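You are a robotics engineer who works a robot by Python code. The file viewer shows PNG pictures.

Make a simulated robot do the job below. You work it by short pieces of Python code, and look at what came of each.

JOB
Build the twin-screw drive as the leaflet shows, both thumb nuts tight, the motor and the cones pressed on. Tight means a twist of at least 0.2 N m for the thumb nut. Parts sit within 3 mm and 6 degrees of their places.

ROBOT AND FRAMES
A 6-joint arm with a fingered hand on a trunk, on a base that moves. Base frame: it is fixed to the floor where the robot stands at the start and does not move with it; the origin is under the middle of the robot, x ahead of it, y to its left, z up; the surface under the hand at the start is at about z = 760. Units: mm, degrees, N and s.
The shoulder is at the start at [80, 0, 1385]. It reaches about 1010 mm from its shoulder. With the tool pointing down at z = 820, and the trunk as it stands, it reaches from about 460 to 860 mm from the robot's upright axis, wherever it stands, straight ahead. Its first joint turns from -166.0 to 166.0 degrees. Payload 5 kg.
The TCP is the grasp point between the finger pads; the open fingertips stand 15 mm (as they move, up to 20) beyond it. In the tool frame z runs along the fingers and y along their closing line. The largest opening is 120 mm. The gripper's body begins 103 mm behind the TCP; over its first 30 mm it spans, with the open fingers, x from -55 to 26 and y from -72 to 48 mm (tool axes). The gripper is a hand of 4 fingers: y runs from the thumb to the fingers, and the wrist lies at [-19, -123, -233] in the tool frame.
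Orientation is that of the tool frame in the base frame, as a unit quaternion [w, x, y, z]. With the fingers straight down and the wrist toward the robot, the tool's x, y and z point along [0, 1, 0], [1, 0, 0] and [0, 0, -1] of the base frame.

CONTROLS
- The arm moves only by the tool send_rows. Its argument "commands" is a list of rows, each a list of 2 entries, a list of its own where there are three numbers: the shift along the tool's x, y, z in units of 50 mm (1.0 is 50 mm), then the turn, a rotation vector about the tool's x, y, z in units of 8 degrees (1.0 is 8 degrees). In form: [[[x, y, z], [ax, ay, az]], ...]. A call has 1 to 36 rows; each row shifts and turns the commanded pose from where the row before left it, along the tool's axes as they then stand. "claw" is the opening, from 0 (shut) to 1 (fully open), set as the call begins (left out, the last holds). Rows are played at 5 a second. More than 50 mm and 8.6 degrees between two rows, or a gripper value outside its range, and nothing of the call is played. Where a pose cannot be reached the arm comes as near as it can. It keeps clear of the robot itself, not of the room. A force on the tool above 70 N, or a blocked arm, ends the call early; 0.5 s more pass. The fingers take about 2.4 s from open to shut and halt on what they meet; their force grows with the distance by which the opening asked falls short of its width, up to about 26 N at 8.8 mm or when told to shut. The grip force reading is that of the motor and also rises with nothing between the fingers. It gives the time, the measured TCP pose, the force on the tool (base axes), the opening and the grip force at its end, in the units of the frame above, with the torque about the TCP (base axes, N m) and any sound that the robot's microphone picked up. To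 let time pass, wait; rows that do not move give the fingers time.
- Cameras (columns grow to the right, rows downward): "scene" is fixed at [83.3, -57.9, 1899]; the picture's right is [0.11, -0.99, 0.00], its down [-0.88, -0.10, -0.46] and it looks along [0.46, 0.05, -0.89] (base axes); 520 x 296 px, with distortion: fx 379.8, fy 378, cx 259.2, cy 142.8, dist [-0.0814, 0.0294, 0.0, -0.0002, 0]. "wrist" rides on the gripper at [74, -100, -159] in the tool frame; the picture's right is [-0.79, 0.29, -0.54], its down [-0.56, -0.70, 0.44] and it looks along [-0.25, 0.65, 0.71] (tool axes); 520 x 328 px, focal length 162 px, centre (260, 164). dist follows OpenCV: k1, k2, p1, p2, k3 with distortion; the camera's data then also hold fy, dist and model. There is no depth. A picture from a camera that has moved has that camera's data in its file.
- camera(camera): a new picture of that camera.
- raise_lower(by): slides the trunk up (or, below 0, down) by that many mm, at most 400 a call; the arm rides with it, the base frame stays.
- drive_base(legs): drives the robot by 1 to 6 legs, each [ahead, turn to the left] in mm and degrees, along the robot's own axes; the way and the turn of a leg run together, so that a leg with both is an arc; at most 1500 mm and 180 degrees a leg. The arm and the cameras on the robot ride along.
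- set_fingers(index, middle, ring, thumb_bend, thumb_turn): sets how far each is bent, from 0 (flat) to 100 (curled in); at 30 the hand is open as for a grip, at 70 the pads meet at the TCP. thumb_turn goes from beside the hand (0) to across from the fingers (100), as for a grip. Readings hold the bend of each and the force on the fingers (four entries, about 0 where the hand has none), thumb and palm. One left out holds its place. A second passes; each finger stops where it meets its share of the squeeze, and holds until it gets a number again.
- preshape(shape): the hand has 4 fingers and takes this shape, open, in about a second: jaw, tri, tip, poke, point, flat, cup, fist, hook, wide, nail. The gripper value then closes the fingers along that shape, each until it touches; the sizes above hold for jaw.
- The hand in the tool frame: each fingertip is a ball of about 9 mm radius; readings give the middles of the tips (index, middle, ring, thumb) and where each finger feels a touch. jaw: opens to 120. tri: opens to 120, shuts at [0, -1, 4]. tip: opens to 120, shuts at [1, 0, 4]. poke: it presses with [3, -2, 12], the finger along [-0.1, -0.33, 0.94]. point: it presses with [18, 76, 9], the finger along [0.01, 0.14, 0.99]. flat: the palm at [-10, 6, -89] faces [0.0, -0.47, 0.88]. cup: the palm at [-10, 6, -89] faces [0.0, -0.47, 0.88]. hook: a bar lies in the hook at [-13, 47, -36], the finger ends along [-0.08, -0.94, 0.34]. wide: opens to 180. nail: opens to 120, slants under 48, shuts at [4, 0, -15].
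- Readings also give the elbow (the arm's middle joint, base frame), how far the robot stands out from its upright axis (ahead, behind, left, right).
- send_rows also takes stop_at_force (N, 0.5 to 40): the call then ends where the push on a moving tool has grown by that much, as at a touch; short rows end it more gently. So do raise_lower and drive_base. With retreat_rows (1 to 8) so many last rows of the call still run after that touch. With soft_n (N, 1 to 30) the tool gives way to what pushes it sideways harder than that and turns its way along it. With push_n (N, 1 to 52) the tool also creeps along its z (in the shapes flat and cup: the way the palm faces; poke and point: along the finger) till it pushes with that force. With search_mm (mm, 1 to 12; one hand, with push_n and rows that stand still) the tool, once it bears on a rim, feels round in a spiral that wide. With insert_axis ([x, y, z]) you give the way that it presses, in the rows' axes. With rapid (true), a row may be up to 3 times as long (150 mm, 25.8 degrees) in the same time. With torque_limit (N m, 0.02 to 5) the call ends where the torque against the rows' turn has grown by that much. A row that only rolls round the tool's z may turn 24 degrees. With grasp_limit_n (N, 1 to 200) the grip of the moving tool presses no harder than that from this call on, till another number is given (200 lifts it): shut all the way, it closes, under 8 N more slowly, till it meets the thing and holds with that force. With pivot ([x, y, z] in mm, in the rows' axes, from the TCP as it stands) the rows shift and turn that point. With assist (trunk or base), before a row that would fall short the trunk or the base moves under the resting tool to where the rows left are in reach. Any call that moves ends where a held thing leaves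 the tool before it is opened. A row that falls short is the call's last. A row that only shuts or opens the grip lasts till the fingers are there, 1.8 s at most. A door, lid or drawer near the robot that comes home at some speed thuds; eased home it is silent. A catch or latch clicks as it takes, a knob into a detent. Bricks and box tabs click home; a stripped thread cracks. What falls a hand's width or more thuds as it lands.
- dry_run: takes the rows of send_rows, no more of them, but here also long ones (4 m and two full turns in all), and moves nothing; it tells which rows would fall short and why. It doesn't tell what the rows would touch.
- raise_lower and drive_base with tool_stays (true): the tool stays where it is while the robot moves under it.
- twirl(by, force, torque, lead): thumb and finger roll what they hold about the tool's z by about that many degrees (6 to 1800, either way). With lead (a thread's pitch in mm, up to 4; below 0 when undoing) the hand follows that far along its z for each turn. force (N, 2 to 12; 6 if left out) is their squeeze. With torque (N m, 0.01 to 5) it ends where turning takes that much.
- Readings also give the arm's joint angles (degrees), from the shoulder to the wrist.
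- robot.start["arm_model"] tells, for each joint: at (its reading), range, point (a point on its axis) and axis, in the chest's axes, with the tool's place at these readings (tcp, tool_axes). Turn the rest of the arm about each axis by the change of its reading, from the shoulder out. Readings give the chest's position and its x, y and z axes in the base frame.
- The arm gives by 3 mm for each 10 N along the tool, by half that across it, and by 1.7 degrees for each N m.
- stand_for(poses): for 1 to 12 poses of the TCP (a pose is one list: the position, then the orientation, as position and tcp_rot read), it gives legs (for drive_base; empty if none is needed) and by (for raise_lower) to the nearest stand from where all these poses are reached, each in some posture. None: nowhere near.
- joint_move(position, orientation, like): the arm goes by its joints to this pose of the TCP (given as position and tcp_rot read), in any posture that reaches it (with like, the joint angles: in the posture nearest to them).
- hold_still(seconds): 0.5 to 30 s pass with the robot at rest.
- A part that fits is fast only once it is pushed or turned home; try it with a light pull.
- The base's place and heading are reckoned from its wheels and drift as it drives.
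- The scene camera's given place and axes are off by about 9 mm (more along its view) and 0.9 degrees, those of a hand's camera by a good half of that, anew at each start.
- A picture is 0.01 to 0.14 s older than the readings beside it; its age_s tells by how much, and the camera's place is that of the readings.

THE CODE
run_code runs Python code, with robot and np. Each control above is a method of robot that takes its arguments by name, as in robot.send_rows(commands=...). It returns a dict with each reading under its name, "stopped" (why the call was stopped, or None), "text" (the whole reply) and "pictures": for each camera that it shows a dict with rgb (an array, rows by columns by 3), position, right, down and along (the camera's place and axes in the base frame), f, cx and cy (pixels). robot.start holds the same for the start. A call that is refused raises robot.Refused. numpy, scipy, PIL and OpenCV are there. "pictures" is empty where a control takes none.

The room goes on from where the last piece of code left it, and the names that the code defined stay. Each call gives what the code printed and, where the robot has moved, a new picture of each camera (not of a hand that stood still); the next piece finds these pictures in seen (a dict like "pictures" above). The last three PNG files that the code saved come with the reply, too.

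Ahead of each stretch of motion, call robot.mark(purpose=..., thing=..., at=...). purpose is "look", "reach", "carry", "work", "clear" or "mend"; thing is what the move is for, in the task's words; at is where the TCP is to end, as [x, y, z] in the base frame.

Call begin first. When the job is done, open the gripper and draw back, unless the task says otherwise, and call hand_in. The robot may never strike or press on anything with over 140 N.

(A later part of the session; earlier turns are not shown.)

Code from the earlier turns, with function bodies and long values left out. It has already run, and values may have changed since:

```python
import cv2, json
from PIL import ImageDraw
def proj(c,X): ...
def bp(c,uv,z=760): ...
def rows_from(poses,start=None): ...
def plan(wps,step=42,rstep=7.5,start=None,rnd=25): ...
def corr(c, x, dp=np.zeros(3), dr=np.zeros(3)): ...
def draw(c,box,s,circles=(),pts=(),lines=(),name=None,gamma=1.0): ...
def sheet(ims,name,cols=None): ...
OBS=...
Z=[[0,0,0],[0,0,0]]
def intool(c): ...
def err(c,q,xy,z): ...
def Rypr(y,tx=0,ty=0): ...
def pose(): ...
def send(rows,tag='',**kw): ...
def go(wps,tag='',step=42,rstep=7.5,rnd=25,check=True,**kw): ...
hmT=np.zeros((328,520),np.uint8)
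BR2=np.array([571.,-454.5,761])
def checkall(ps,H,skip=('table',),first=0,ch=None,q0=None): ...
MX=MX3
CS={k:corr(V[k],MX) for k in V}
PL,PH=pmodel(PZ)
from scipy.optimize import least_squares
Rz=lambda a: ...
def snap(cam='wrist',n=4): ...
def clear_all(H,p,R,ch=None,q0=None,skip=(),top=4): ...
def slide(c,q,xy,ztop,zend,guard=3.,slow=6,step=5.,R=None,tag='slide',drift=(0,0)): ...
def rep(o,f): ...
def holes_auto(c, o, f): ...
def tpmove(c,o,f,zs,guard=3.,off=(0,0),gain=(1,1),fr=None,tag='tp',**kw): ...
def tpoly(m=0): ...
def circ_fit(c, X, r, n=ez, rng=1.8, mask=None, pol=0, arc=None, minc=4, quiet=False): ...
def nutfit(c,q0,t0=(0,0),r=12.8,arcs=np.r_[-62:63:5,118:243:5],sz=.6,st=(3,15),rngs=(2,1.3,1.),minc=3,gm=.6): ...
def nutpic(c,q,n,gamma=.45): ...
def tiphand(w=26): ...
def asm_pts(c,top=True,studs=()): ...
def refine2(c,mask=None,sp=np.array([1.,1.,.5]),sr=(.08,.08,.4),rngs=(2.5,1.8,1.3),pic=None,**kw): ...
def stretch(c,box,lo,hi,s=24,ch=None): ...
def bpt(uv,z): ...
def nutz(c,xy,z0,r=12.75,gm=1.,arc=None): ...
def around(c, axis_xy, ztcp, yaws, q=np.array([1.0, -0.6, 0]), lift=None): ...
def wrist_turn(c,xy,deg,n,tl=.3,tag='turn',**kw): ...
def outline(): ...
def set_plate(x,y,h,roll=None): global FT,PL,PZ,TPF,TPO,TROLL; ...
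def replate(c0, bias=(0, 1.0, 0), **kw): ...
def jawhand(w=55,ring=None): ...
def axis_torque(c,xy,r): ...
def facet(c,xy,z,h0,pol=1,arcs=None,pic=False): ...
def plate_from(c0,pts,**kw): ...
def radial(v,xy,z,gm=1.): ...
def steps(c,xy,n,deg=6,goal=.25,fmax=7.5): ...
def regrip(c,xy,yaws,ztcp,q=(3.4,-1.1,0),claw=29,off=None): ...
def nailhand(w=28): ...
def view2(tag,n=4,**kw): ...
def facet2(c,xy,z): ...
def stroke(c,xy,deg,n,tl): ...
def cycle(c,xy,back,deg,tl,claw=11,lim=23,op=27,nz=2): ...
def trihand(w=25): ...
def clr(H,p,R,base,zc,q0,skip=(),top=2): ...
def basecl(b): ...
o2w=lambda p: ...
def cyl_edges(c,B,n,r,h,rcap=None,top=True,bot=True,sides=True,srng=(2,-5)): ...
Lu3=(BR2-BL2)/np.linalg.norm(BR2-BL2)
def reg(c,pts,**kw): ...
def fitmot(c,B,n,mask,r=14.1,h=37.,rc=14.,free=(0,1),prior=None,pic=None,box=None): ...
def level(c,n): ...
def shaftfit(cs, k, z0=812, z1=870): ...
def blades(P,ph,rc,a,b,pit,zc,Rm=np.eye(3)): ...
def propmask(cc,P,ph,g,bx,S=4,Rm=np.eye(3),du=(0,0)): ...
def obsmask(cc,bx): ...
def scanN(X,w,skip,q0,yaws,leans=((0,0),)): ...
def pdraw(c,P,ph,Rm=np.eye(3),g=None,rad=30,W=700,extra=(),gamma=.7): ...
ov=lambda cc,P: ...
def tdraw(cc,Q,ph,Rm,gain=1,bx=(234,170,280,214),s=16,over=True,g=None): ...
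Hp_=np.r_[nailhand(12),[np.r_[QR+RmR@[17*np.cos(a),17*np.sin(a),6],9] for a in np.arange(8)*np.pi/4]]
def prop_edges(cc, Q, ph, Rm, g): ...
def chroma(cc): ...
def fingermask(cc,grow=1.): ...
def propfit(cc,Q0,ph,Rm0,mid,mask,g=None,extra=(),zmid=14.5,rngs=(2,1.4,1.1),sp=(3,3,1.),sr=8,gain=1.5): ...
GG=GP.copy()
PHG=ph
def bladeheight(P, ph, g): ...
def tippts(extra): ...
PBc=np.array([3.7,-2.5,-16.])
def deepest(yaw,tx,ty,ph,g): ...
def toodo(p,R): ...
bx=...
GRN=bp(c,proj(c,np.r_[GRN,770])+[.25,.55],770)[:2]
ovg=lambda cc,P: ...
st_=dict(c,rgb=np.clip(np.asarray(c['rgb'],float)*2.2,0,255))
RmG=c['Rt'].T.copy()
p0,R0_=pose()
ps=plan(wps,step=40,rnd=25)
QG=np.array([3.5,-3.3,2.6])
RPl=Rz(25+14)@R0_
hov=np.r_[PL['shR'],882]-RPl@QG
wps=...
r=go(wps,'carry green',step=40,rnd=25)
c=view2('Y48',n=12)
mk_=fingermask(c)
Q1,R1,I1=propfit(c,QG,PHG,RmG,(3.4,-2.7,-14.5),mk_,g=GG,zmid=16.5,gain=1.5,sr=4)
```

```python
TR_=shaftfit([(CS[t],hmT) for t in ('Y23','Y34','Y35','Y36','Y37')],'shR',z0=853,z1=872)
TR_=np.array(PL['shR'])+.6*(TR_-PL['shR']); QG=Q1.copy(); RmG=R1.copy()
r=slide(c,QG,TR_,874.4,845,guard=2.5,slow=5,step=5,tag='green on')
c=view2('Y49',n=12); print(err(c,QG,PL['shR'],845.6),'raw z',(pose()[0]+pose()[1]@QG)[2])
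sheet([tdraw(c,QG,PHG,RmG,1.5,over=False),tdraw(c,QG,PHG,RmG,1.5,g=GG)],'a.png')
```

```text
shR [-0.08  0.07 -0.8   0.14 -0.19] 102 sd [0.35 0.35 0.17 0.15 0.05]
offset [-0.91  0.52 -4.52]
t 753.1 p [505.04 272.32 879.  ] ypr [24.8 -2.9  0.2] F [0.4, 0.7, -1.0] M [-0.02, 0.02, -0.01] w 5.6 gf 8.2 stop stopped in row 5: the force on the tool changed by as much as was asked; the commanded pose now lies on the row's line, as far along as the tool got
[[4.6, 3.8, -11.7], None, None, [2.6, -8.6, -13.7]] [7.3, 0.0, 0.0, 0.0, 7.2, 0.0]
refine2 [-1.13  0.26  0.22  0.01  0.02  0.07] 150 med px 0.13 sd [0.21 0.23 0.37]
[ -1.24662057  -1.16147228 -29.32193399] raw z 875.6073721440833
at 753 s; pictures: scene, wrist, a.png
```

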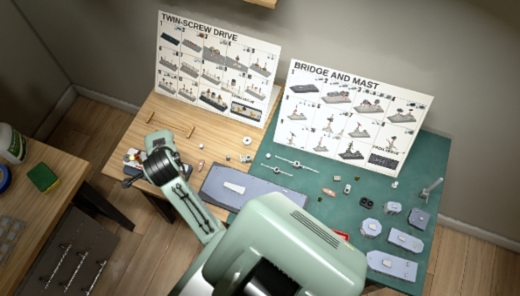

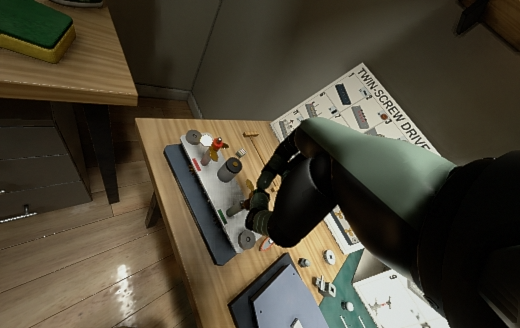

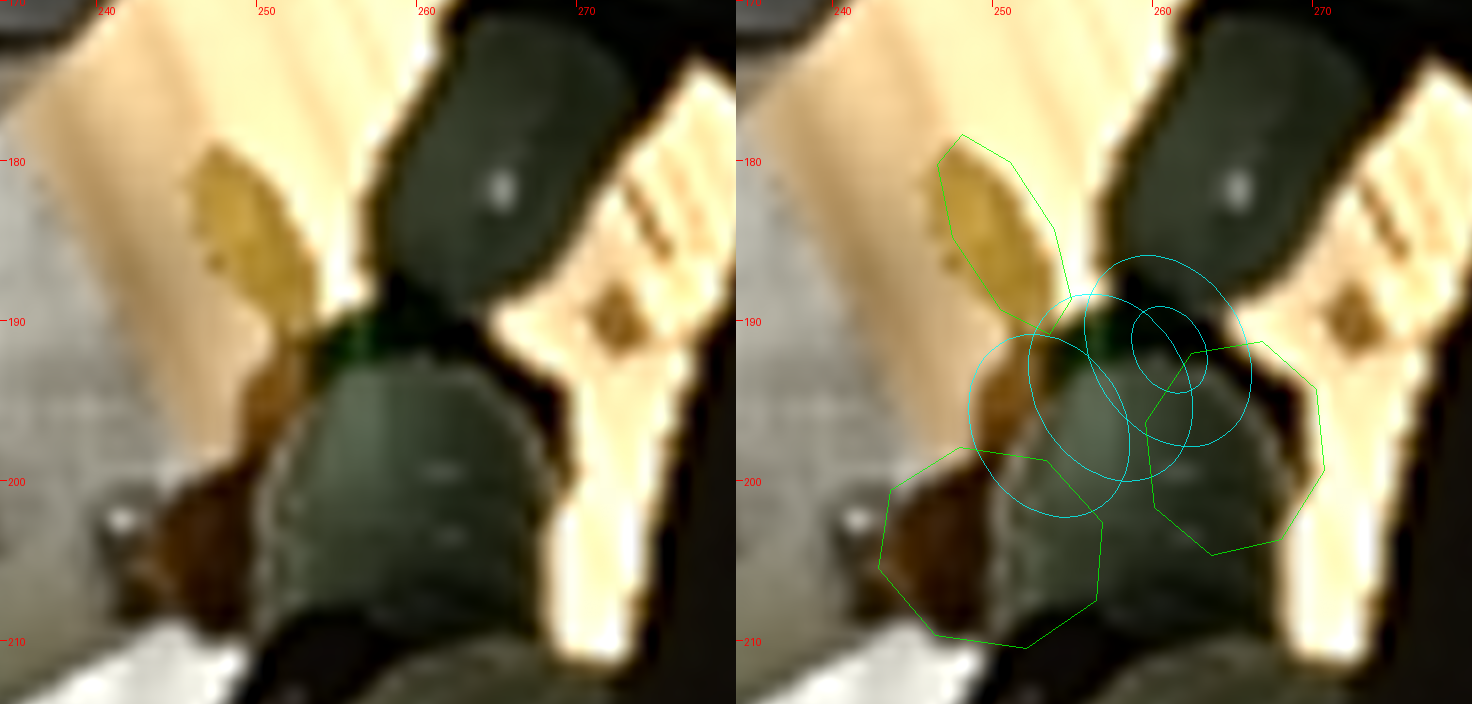

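```python
mk_=fingermask(c)
Q1,R1,I1=propfit(c,QG,PHG,RmG,(3.6,-2.5,-12.9),mk_,g=GG,zmid=16.3,gain=1.5,sr=4); I1.save('a.png')
print(err(c,Q1,TR_,874.4),(c['Rt']@R1[:,2]).round(3))
```

```text
Q [ 3.54 -3.66  4.38] sd [0.29 0.47 0.65] N [ 0.003  0.05  -0.999] x [-0.5  0.   1.2  0.8  0.2 -1.6 -0. ] n [17, 7, 7, 8]
[-1.81367228 -0.5774403   0.65503307] [ 0.001 -0.     1.   ]
at 753 s; pictures: a.png
```

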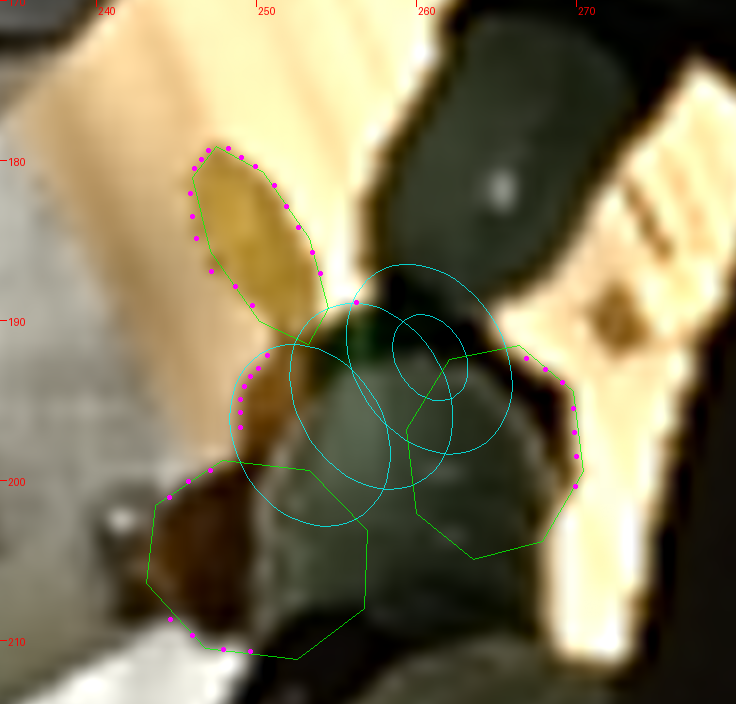

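```python
QG=Q1.copy(); RmG=R1.copy(); pm,Rm=pose(); d=np.array([-1.8,-.65,0])
zs=[-2,-4.5,-8,-13,-18,-23,-27,-29.5]
r=send(rows_from([(pm+d*.6+[0,0,.8],Rm),(pm+d+[0,0,.6],Rm)]+[(pm+d+[0,0,z],Rm) for z in zs]),'green on 2',stop_at_force=2.5); print(r['finger forces'],r.get('touch'))
c=view2('Y50',n=12); print(err(c,QG,PL['shR'],845.6),'raw z',(pose()[0]+pose()[1]@QG)[2])
sheet([tdraw(c,QG,PHG,RmG,1.5,over=False),tdraw(c,QG,PHG,RmG,1.5,g=GG)],'a.png')
```

```text
t 755.9 p [501.6 270.8 851.3] ypr [24.8 -2.9  0.2] F [-0.7, -0.1, -0.4] M [-0.02, 0.0, 0.0] w 6.3 gf 8.5 stop stopped in row 10: the force on the tool changed by as much as was asked; the commanded pose now lies on the row's line, as far along as the tool got
[7.4, 0.0, 0.1, 0.1, 7.0, 0.1] [[4.4, 3.8, -11.4], None, None, [2.4, -9.5, -13.6]]
refine2 [-0.37 -0.37  0.93  0.02  0.02  0.06] 137 med px 0.14 sd [0.19 0.2  0.34]
[ 0.77697914  0.47896039 -1.21226632] raw z 846.7317776258984
at 756 s; pictures: scene, wrist, a.png
```

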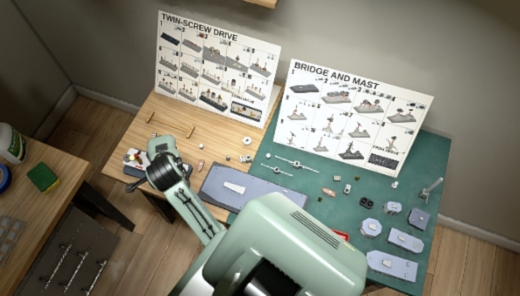

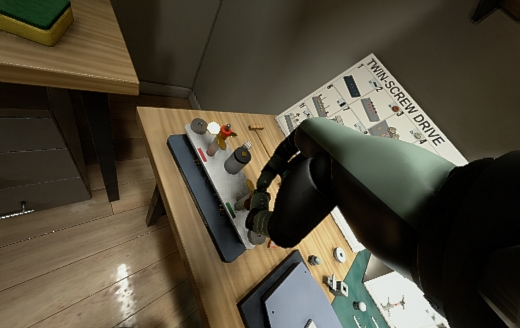

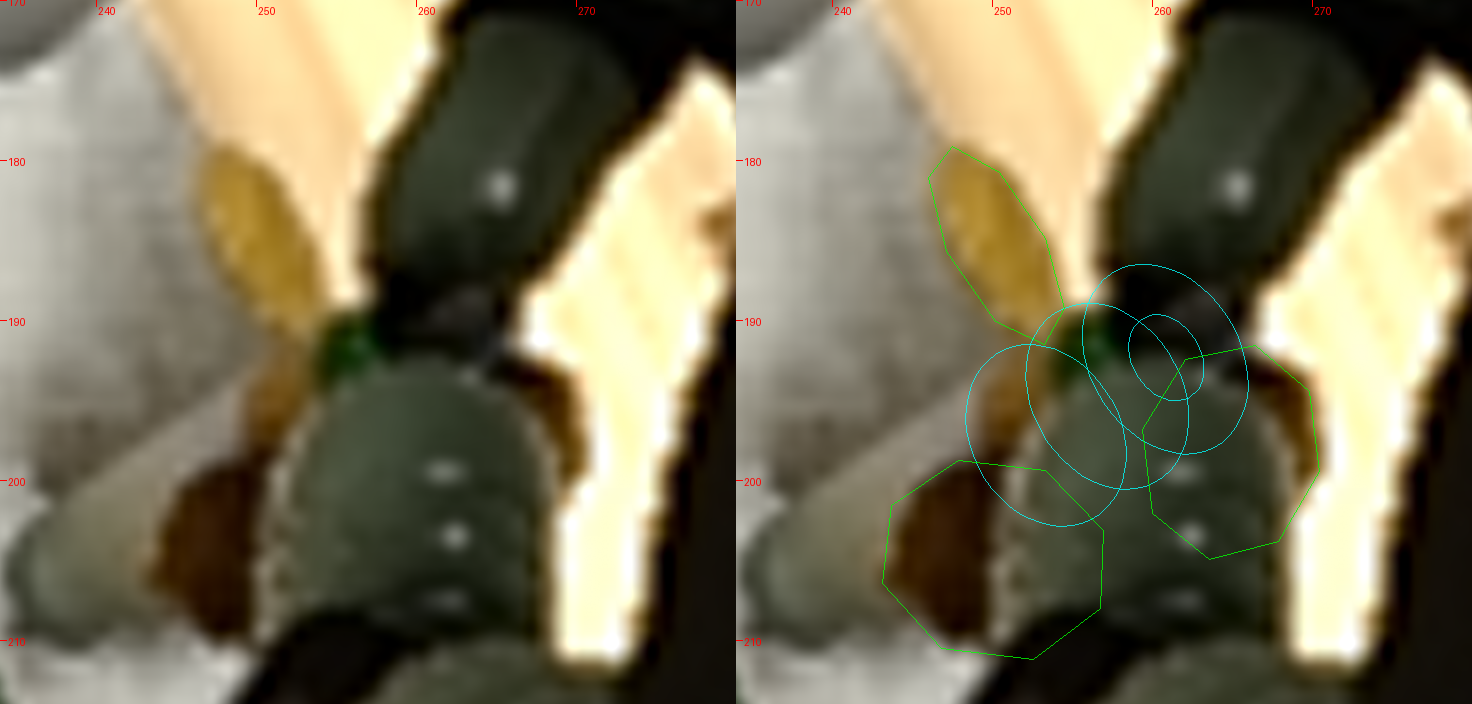

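```python
def conepts(P,prof,Rm=np.eye(3),n=24):
    a=np.arange(n)*2*np.pi/n
    return np.concatenate([np.array(P)+np.c_[r*np.cos(a),r*np.sin(a),np.full(n,z)]@Rm.T for z,r in prof])
def hullpts(cc,X):
    u=proj(cc,X); h=cv2.convexHull(u.astype(np.float32),returnPoints=False)[:,0]; return u[h]
def supp(cc,X,nn): return (proj(cc,X)@nn.T).max(0)
def silh(cc,u0,rad=14,n=36):
    # outline of a brass thing on the green mat: support points by colour
    g=np.asarray(cc['rgb'],np.float32); v=(g[...,0]+g[...,1]-2*g[...,2])/(g.sum(2)/3+20); L=g.mean(2); out=[]
    for a in np.arange(n)*2*np.pi/n:
        d=np.array([np.cos(a),np.sin(a)]); s=np.arange(2,rad,.2); q=(u0+s[:,None]*d).astype(np.float32)-.5
        pb=cv2.remap(g[...,2],q[None,:,0],q[None,:,1],cv2.INTER_CUBIC)[0]; bg=np.median(pb[-8:]); fg=np.median(pb[:8]); th=.5*(bg+fg)
        i=np.where(pb<th)[0]
        if len(i) and i[-1]<len(s)-1: i=i[-1]; out.append(u0+d*(s[i]+.2*(th-pb[i])/(pb[i+1]-pb[i]+1e-6)))
    return np.array(out)
ZS=[0,3,6,9,12,15,18]
def prof_(y): return list(zip(ZS,y[:7]))+[(y[7],.8)]
VC=[(0,'Y38'),(0,'Y41'),(0,'Y42'),(0,'Y44'),(0,'Y47'),(1,'Y38'),(1,'Y41'),(1,'Y42'),(1,'V2'),(1,'V4'),(1,'P')]
C0=[np.array([471.,-211.]),np.array([556.5,-326.5])]; D=[]
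for i,k_ in VC:
    cc=CS[k_]; u0=proj(cc,np.r_[C0[i],767]); rp=cc['f']/((np.r_[C0[i],767]-cc['position'])@cc['along'])
    g=np.asarray(cc['rgb'],float); x0,y0=(u0-12).astype(int); w=np.clip(np.median(g[y0:y0+25,x0:x0+25,2])-g[y0:y0+25,x0:x0+25,2]-15,0,None); yy,xx=np.mgrid[:25,:25]
    u0=np.array([x0+.5+(w*xx).sum()/w.sum(),y0+.5+(w*yy).sum()/w.sum()]); D.append(silh(cc,u0,rad=rp*15+2))
def f(y):
    E=[]
    for j,((i,k_),U) in enumerate(zip(VC,D)):
        hp=hullpts(CS[k_],conepts(np.r_[y[8+2*i:10+2*i],760],prof_(y),n=48))+y[12+2*j:14+2*j]; e=np.roll(hp,-1,0)-hp; nn=np.c_[e[:,1],-e[:,0]]/(np.linalg.norm(e,axis=1)[:,None]+1e-9); nn*=np.sign(((hp-hp.mean(0))*nn).sum(1))[:,None]
        d=((U[:,None]-hp[None])*nn[None]).sum(2).max(1)/.3; E.append(np.sign(d)*np.sqrt(np.log1p(d*d)))
    return np.r_[np.concatenate(E),y[12:]/.8,np.diff(y[:7],2)/.5]
s_=least_squares(f,np.r_[7,7,6.8,6.3,5.5,4.3,2.6,20.5,C0[0],C0[1],np.zeros(2*len(VC))],diff_step=None,x_scale=1); y=s_.x; print(y.round(1))
CP=prof_(y); CO1=y[8:10].copy(); CO2=y[10:12].copy(); ims=[]
for j,((i,k_),U) in enumerate(zip(VC,D)):
    cc=CS[k_]; u0=U.mean(0); b_=np.r_[u0-15,u0+15]; I=draw(cc,b_,12,gamma=.6); d=ImageDraw.Draw(I); hp=hullpts(cc,conepts(np.r_[y[8+2*i:10+2*i],760],CP,n=48))+y[12+2*j:14+2*j]
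    d.line([tuple(v) for v in (np.r_[hp,hp[:1]]-b_[:2])*12],fill=(0,255,255))
    for p_ in (U-b_[:2])*12: d.ellipse([*(p_-1.5),*(p_+1.5)],fill=(255,0,0))
    ims.append(I)
sheet(ims,'a.png',4)
```

```text
[   6.8    6.8    6.7    6.6    5.5    4.     1.6   19.   472.8 -210.1
  557.1 -326.9    0.1   -0.8   -0.4    0.8    0.8   -0.3    1.     0.6
   -0.2    0.6    0.1   -0.5   -0.2    0.2    0.1   -0.1   -0.4   -0.4
   -0.2   -1.2   -0.8    0. ]
at 756 s; pictures: a.png
```

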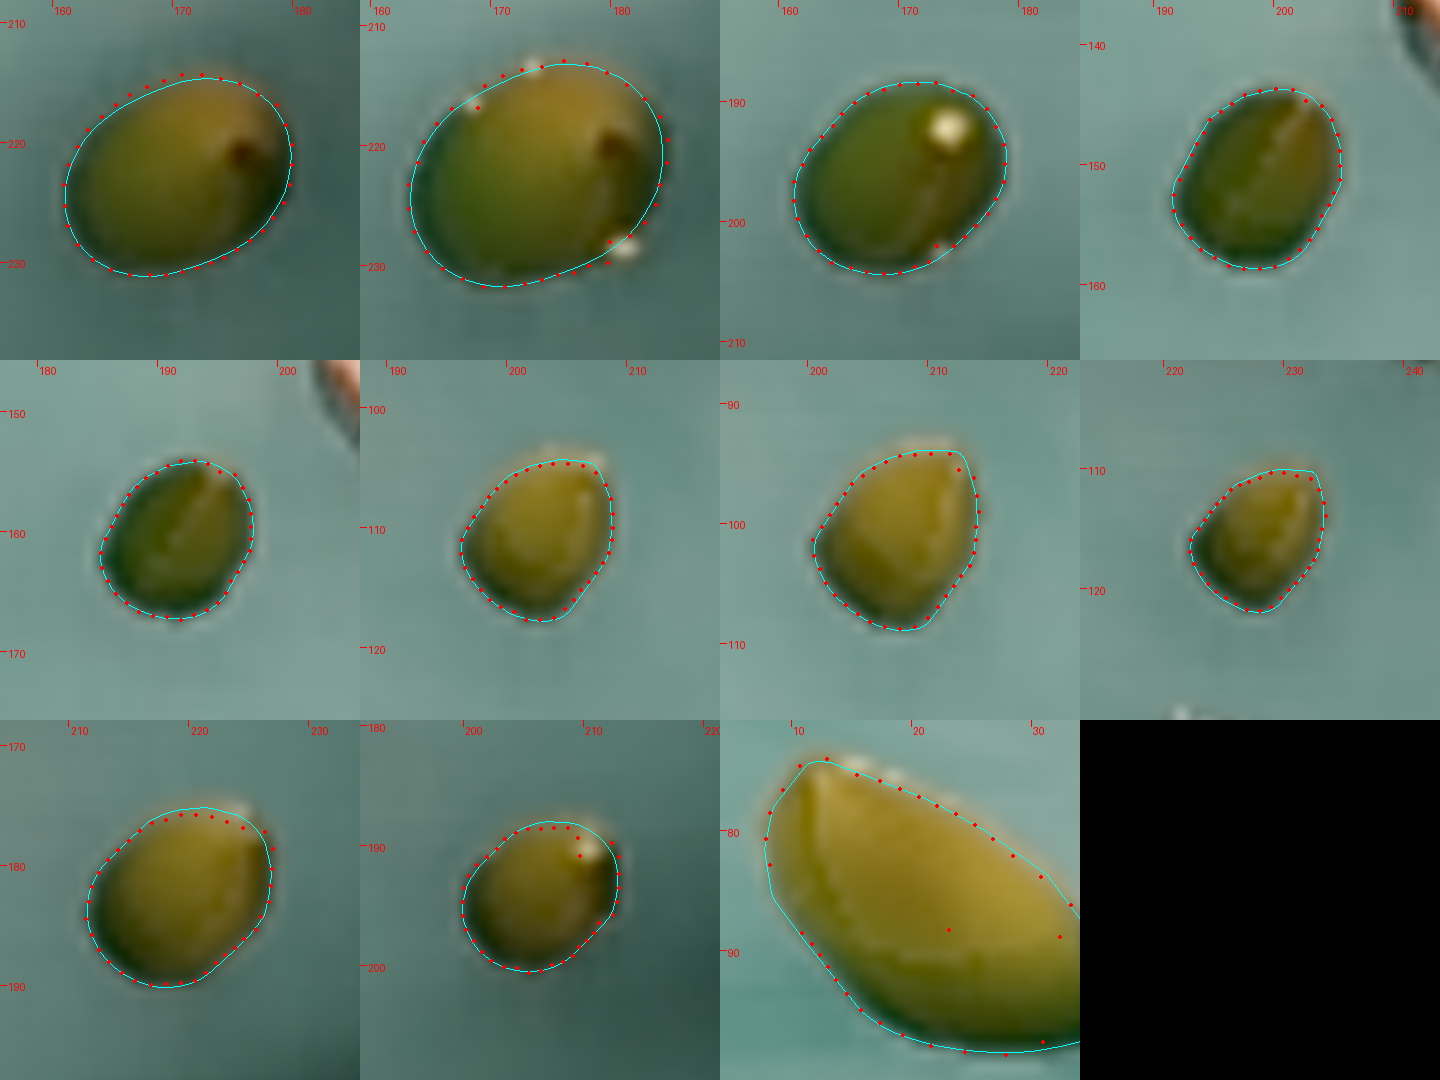

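```python
OBS['propR']=(*PL['shR'],24,857); OBS['hubR']=(*PL['shR'],7.5,866)
OBS['cone1']=(*CO1,7,770); OBS['cone1t']=(*CO1,4.5,780); OBS['cone2']=(*CO2,7,780); OBS['coll2']=(522,-295,10,781); OBS['box']=(549,-261,13,776)
c44=CS['Y44']; print(bp(c44,(207.5,143),768),bp(c44,(240,152),768))
draw(c44,(170,100,300,190),8,gamma=.7,name='a.png',lines=[[np.r_[p,769] for p in list(OBS['boat'][0])+[OBS['boat'][0][0]]],[np.r_[p,777] for p in OBS['slab'][0]+OBS['slab'][0][:1]],[BR2,BR2-420*Lu3]],circles=[((505,-289.5,783),11),((522,-295,781),10),((549,-261,776),13),((495,-238,774),5)])
def scanC(P,skip,q0,yaws,leans):
    out=[]
    for tx,ty in leans:
        for yaw in yaws:
            R=Rypr(yaw,tx,ty); cl,q,e=clear_all(nailhand(22),np.r_[P,770]-R@PBc,R,q0=q0,skip=skip,top=3); out.append((cl[0][0] if e<1 else -9,yaw,tx,ty,cl,q.round()[[0,1,3,5,6]].tolist()))
    for o in sorted(out,reverse=True)[:7]: print(o[1:])
scanC(CO1,('cone1','cone1t','table'),[5,-12,0,128,0,-98,-50],range(10,56,5),((-4,0),(-4,-6),(-4,6)))
scanC(CO2,('cone2','table'),[5,5,0,110,0,-90,0],list(range(-115,-50,8))+list(range(-10,40,5)),((-4,0),(-4,-6),(-4,6),(-4,12)))
```

```text
[ 487.16942403 -216.98530412  768.        ] [ 495.940735   -260.64364471  768.        ]
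(45, -4, -6, [(11.9, 'boat'), (13.5, 'slab'), (15.4, 'cabin')], [14.0, -5.0, 125.0, -107.0, -72.0])
(40, -4, -6, [(11.6, 'boat'), (14.3, 'cabin'), (15.8, 'slab')], [14.0, -6.0, 127.0, -104.0, -69.0])
(50, -4, -6, [(11.1, 'slab'), (12.2, 'boat'), (16.5, 'cabin')], [14.0, -3.0, 123.0, -110.0, -76.0])
(35, -4, -6, [(10.7, 'boat'), (13.4, 'cabin'), (17.9, 'slab')], [13.0, -8.0, 128.0, -101.0, -66.0])
(50, -4, 0, [(9.9, 'boat'), (11.6, 'slab'), (14.0, 'cabin')], [14.0, 0.0, 120.0, -114.0, -72.0])
(45, -4, 0, [(9.6, 'boat'), (13.1, 'cabin'), (13.9, 'slab')], [14.0, -2.0, 122.0, -111.0, -68.0])
(40, -4, 0, [(9.4, 'boat'), (11.9, 'cabin'), (16.1, 'slab')], [14.0, -3.0, 123.0, -108.0, -65.0])
(20, -4, -6, [(7.4, 'leaf2'), (9.9, 'fun'), (15.1, 'fun1')], [16.0, 7.0, 112.0, -93.0, -58.0])
(15, -4, -6, [(7.4, 'leaf2'), (9.7, 'fun'), (14.4, 'fun1')], [15.0, 6.0, 113.0, -91.0, -53.0])
(25, -4, -6, [(6.4, 'leaf2'), (11.2, 'fun'), (16.5, 'fun1')], [16.0, 8.0, 110.0, -96.0, -62.0])
(-107, -4, 0, [(6.0, 'box'), (12.3, 'coll2'), (17.1, 'leaf2')], [-16.0, 12.0, 105.0, -112.0, 74.0])
(30, -4, -6, [(5.7, 'leaf2'), (13.3, 'fun'), (18.6, 'fun1')], [17.0, 10.0, 108.0, -98.0, -66.0])
(15, -4, 0, [(5.5, 'leaf2'), (9.6, 'fun'), (14.6, 'fun1')], [17.0, 8.0, 110.0, -94.0, -51.0])
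(10, -4, -6, [(5.4, 'leaf2'), (10.5, 'fun'), (14.4, 'stand2')], [14.0, 4.0, 115.0, -88.0, -49.0])
at 756 s; pictures: a.png
```

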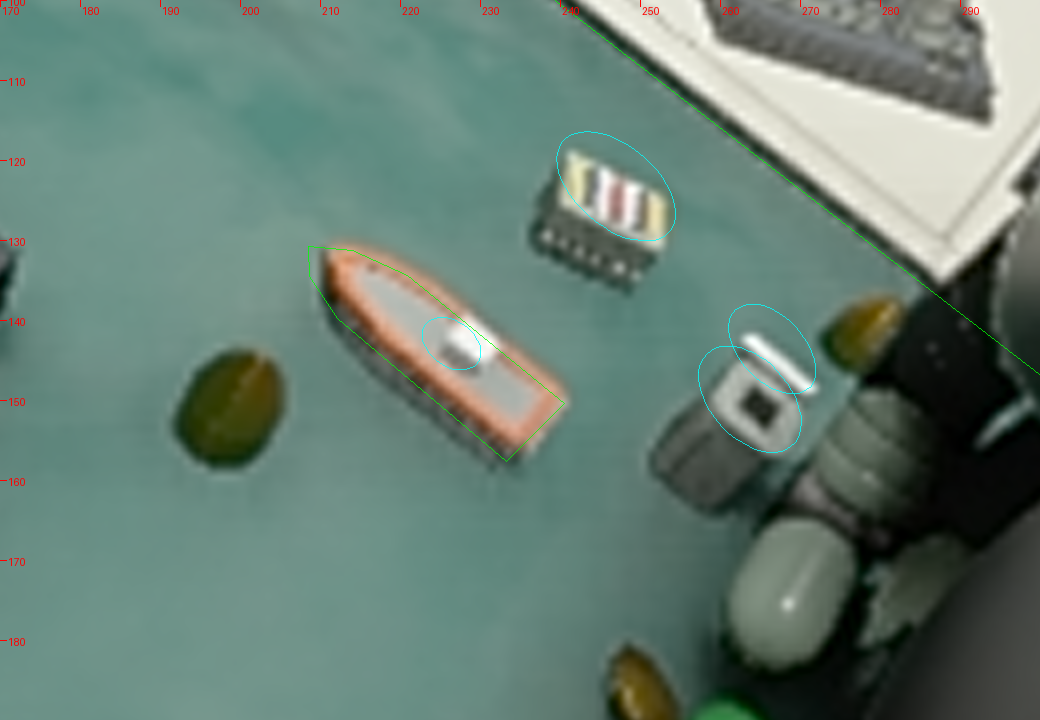

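```python
robot.mark(purpose='clear',thing='green propeller',at=[510,255,885])
r=send([Z],'open',claw=24/120); print(r['finger forces'],r['fingertips'])
if max(r['finger forces'])>.5: r=send([Z,Z],'open2'); print(r['finger forces'])
p0,R0_=pose(); RC1=Rypr(35,-4,0); hov=np.r_[CO1,796]-RC1@PBc
wps=[(p0+[0,0,32],R0_),([535,205,885],Rypr(26,-3,0)),([570,30,865],Rypr(28,-4,0)),([510,-160,840],RC1),(hov+[3,4,30],RC1),(hov,RC1)]
ps=plan(wps,rnd=18); m,e=checkall(ps,nailhand(24),skip=('table','propR','hubR')); d=robot.dry_run(commands=rows_from(ps+[(hov-[0,0,28],RC1)]))['text']; print(d)
if m>3 and e<1 and 'every row is in reach' in d and max(r['finger forces'])<.5:
    robot.mark(purpose='reach',thing='first cone',at=(np.r_[CO1,770]-RC1@PBc).round(0).tolist())
    r=go(wps,'to cone 1',rnd=18); print(r['fingertips'],r['joint angles'])
    c=corr(snap(n=10),MX); CS['Y51']=c
    def cdraw(cc,P,Rm=np.eye(3),bx=(234,174,276,216),gain=1.5,s=16,over=True):
        bx=np.array(bx); I=draw(dict(cc,rgb=np.clip(np.asarray(cc['rgb'],float)*gain,0,255)),bx,s,gamma=.75,circles=[(P,6.85,Rm[:,2],(255,0,255,120)),(P+19.5*Rm[:,2],.6,Rm[:,2])] if over else [])
        if over: hp=hullpts(cc,conepts(P,CP,Rm,48)); ImageDraw.Draw(I).line([tuple(v) for v in (np.r_[hp,hp[:1]]-bx[:2])*s],fill=(0,255,255))
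        return I
    sheet([cdraw(c,np.r_[CO1,760],over=False),cdraw(c,np.r_[CO1,760])],'a.png')
```

```text
t 757.4 p [501.7  270.79 851.2 ] ypr [24.8 -2.9  0.2] F [0.7, 0.9, 0.2] M [0.0, -0.02, -0.04] w 26.6 gf 0.0 stop None
[0.0, 0.0, 0.0, 0.0, 0.0, 0.0] [[3.9, 21.7, -14.6], [-11.8, -5.2, -57.1], [-32.7, -8.5, -66.4], [2.7, -24.6, -17.8]]
ik 0.0 j6 113 n 16 sh2:10 sh2:30 sh2:63 studR:88 ridge:84 ridge:79 ridge:81 brack:79 deck:75 deck:69 deck:64 deck:59 deck:51 cone1t:43 cone1t:23 cone1t:11
every row is in reach
fingertips at the last pose, as now bent (base frame): [[495.0, -186.0, 769.0], [482.0, -216.0, 809.0], [491.0, -235.0, 817.0], [460.0, -213.0, 768.0]]
t 761.1 p [ 475.38 -212.54  778.8 ] ypr [34.8 -3.9 -0.1] F [-0.1, 0.1, 0.2] M [-0.01, 0.01, -0.01] w 25.6 gf 0.0 stop None
[[3.9, 21.7, -14.6], [-12.5, -3.5, -56.3], [-32.7, -8.5, -66.4], [2.8, -23.1, -16.6]] [14.5, -3.3, 0.0, 128.1, 42.8, -109.1, -58.5]
at 761 s; pictures: scene, wrist, a.png
```

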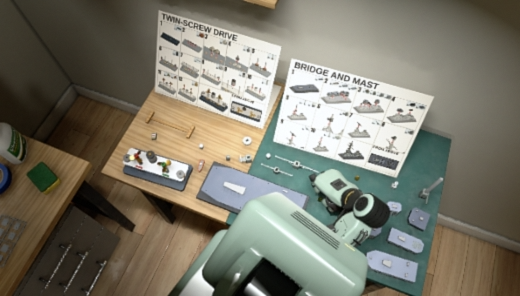

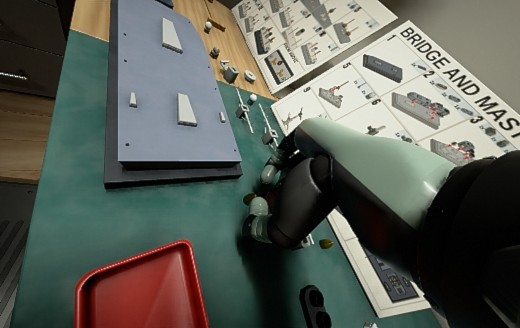

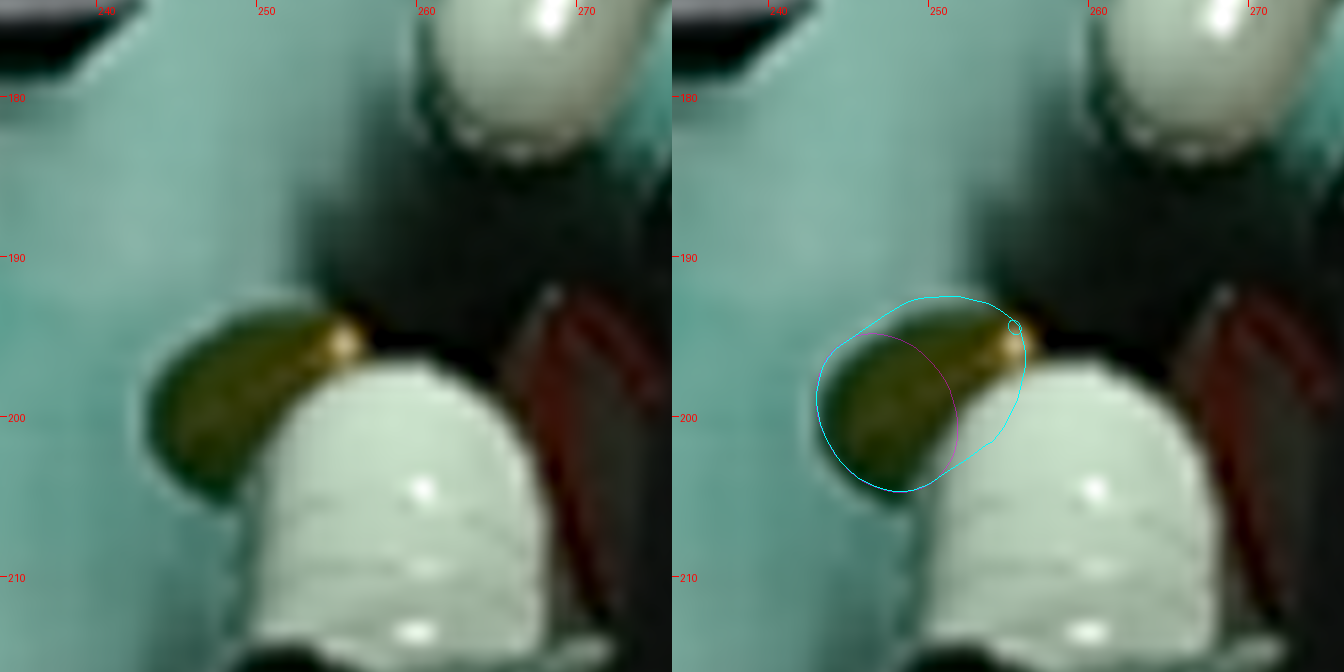

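```python
CO1=bp(c,proj(c,np.r_[CO1,765])+[0,.7],765)[:2]; PC=np.array([3.4,-1.8,-16.]); d=err(c,PC,CO1,769.8); print(CO1,d)
pm,Rm=pose(); dl=d*[1,1,0]
r=send(rows_from([(pm+dl*a+[0,0,z],Rm) for a,z in ((.7,d[2]*.25),(1,d[2]*.55),(1,d[2]+4),(1,d[2]+1.5),(1,d[2]-.5),(1,d[2]-2.5),(1,d[2]-4))]),'down cone 1',stop_at_force=2.5); print(r['fingertips'],r['finger forces'],r.get('touch'))
c=corr(snap(n=10),MX); CS['Y52']=c; print(c['Rt'].T@(np.r_[CO1,769]-c['tcp']))
sheet([cdraw(c,np.r_[CO1,760],over=False,gain=2),cdraw(c,np.r_[CO1,760],gain=2)],'a.png')
```

```text
[ 472.18358908 -210.92006769] [ -0.45719478   0.50988577 -24.90977257]
t 763.2 p [ 476.9  -211.57  754.6 ] ypr [35.  -3.7 -0. ] F [0.6, 0.1, 2.7] M [-0.05, 0.04, 0.01] w 24.6 gf 0.1 stop stopped in row 7: the force on the tool changed by as much as was asked; the commanded pose now lies on the row's line, as far along as the tool got
[[3.9, 21.7, -14.6], [-12.5, -3.5, -56.3], [-32.7, -8.5, -66.4], [2.9, -22.6, -15.6]] [0.0, 0.1, 0.0, 0.0, 2.0, 0.0] [None, None, None, [3.6, -23.0, -7.5]]
[  2.7379292   -2.81628934 -15.35819684]
at 763 s; pictures: scene, wrist, a.png
```

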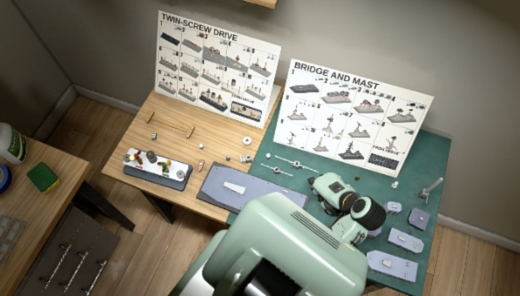

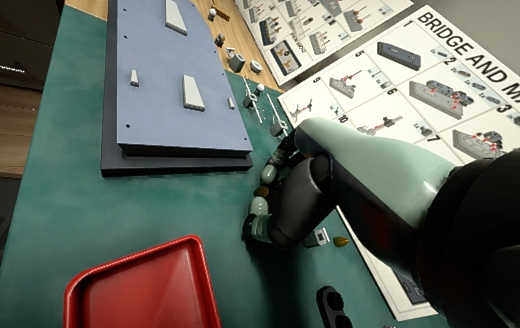

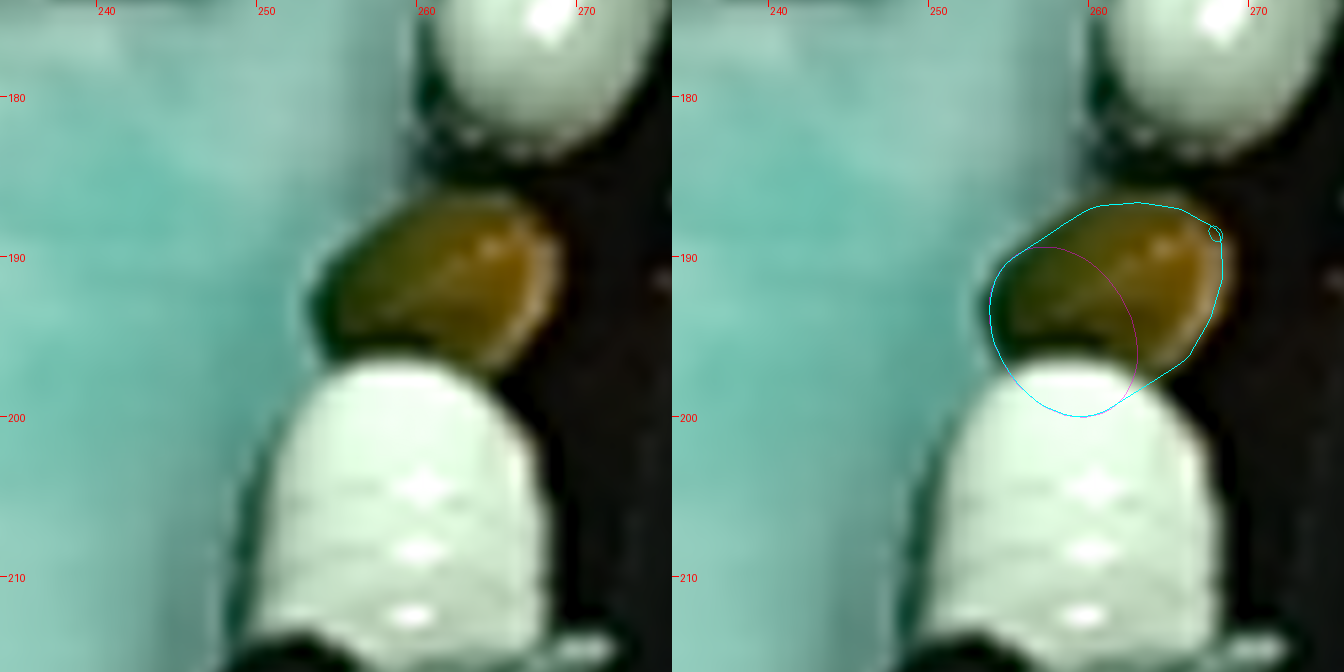

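```python
r=send([Z]*5,'grip cone 1',claw=1/120,grasp_limit_n=8,push_n=2.5); print(r['fingertips'],r['finger forces'],r.get('touch'))
c=corr(snap(n=10),MX); CS['Y53']=c; print(c['Rt'].T@(np.r_[CO1,769]-c['tcp']))
sheet([cdraw(c,np.r_[CO1,760],over=False,gain=2),cdraw(c,np.r_[CO1,760],gain=2)],'a.png')
```

```text
t 765.5 p [ 476.5  -211.86  753.2 ] ypr [35.  -3.8 -0.1] F [-0.3, -0.4, 3.5] M [-0.05, 0.07, 0.01] w 8.7 gf 8.3 stop None
[[5.3, 12.0, -15.1], [-11.7, -1.7, -68.2], [-32.6, -6.2, -76.4], [2.7, -16.1, -16.4]] [6.2, 0.0, 0.0, 0.0, 7.9, 0.0] [[4.4, 4.9, -14.9], None, None, [2.8, -11.0, -14.7]]
[  2.50703907  -2.4493274  -15.49297684]
at 766 s; pictures: scene, wrist, a.png
```

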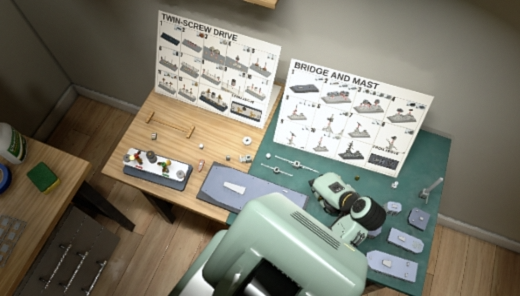

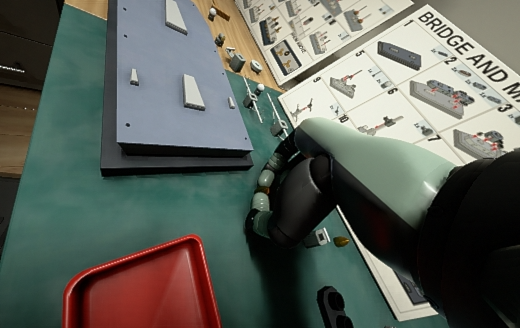

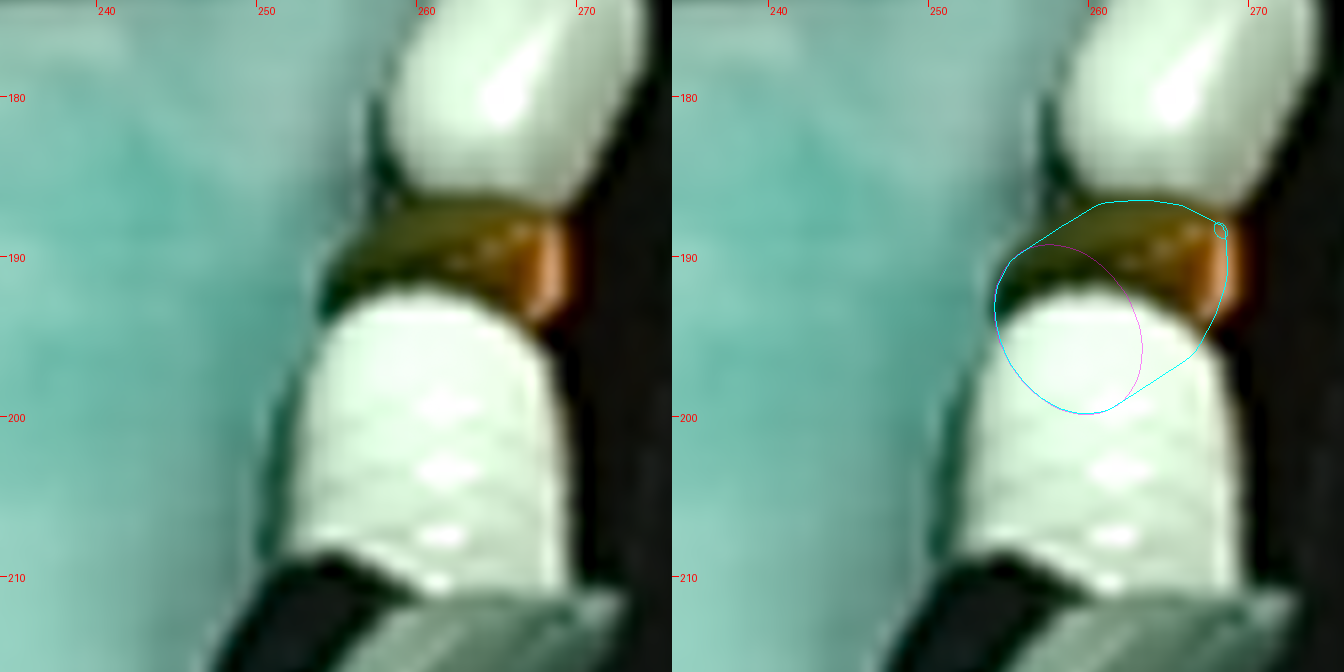

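```python
QC=c['Rt'].T@(np.r_[CO1,760]-c['tcp']); RmC=c['Rt'].T.copy(); print(QC,RmC[:,2])
robot.mark(purpose='carry',thing='first cone',at=[*np.round(PL['shL']).tolist(),858])
p0,R0_=pose()
r=send(rows_from([(p0+[0,0,z],R0_) for z in (4,11,19,27,33)]),'lift cone 1'); print(r['fingertips'],r['finger forces'],r.get('touch'))
c=corr(snap(n=12),MX); CS['Y54']=c
sheet([cdraw(intool(c),QC,RmC,over=False,gain=2),cdraw(intool(c),QC,RmC,gain=2)],'a.png')
for k_ in ('cone1','cone1t'): OBS.pop(k_,None)
Hc_=np.r_[nailhand(12),[np.r_[QC+RmC[:,2]*6,7]]]
p0,R0_=pose(); hov=np.r_[PL['shL'],881]-R0_@QC
wps=[(p0+[5,4,40],R0_),([530,-130,850],R0_),([585,60,875],R0_),([560,290,895],R0_),(hov+[7,-10,12],R0_),(hov,R0_)]
ps=plan(wps,step=40,rnd=22); m,e=checkall(ps,Hc_,skip=('table',)); print(robot.dry_run(commands=rows_from(ps))['text'])
```

```text
[ 2.52014426 -3.04492663 -6.51308238] [-0.00145613  0.06617769 -0.99776605]
t 766.9 p [ 477.39 -212.28  786.8 ] ypr [35.  -3.8 -0.1] F [0.0, 0.2, 0.4] M [-0.01, 0.02, 0.03] w 8.4 gf 3.9 stop None
[[4.7, 11.9, -13.4], [-10.7, -4.0, -64.4], [-33.2, -6.5, -73.6], [2.8, -17.5, -16.0]] [2.7, 0.1, 0.1, 0.1, 2.8, 0.0] [[3.6, 4.5, -14.0], None, None, [3.3, -8.9, -13.9]]
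ik 0.0 j6 114 n 18 deck:39 deck:52 deck:57 deck:68 deck:74 deck:79 brack:82 deck:79 deck:75 deck:75 deck:76 deck:77 propR:67 sh2:49 sh2:32 sh2:35 sh1:15 sh1:5
every row is in reach
fingertips at the last pose, as now bent (base frame): [[516.0, 387.0, 889.0], [510.0, 362.0, 939.0], [520.0, 342.0, 948.0], [494.0, 368.0, 889.0]]
at 767 s; pictures: scene, wrist, a.png
```

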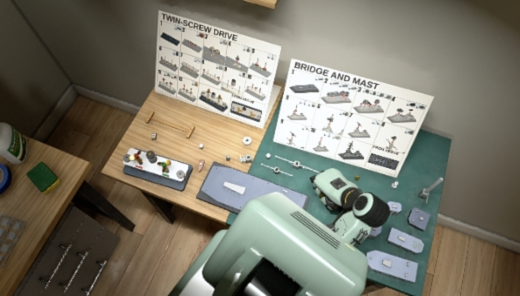

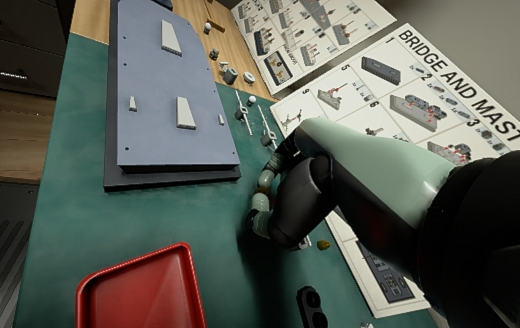

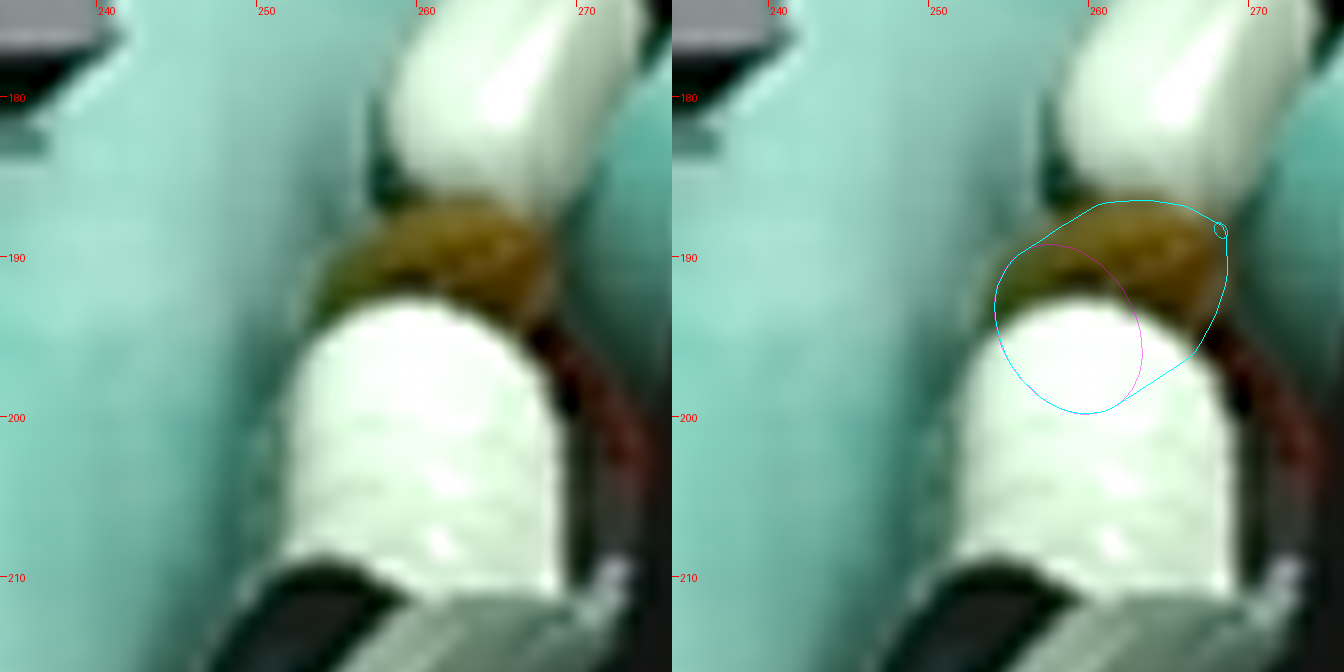

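```python
r=send([Z,Z,Z],'hold'); print(r['fingertips'],r['finger forces'],r.get('touch'))
c=corr(snap(n=12),MX); CS['Y55']=c
sheet([cdraw(intool(CS['Y54']),QC,RmC,gain=2),cdraw(intool(c),QC,RmC,gain=2)],'a.png')
```

```text
t 767.8 p [ 477.7  -211.59  785.6 ] ypr [35.  -3.8 -0.1] F [-0.4, 0.2, -0.2] M [-0.02, 0.03, 0.02] w 8.4 gf 4.0 stop None
[[4.7, 11.9, -13.4], [-10.7, -4.0, -64.4], [-33.2, -6.5, -73.6], [2.8, -17.5, -16.0]] [2.7, 0.1, 0.0, 0.0, 2.9, 0.0] [[2.8, 5.1, -13.9], None, None, [2.3, -8.2, -14.3]]
at 768 s; pictures: scene, wrist, a.png
```

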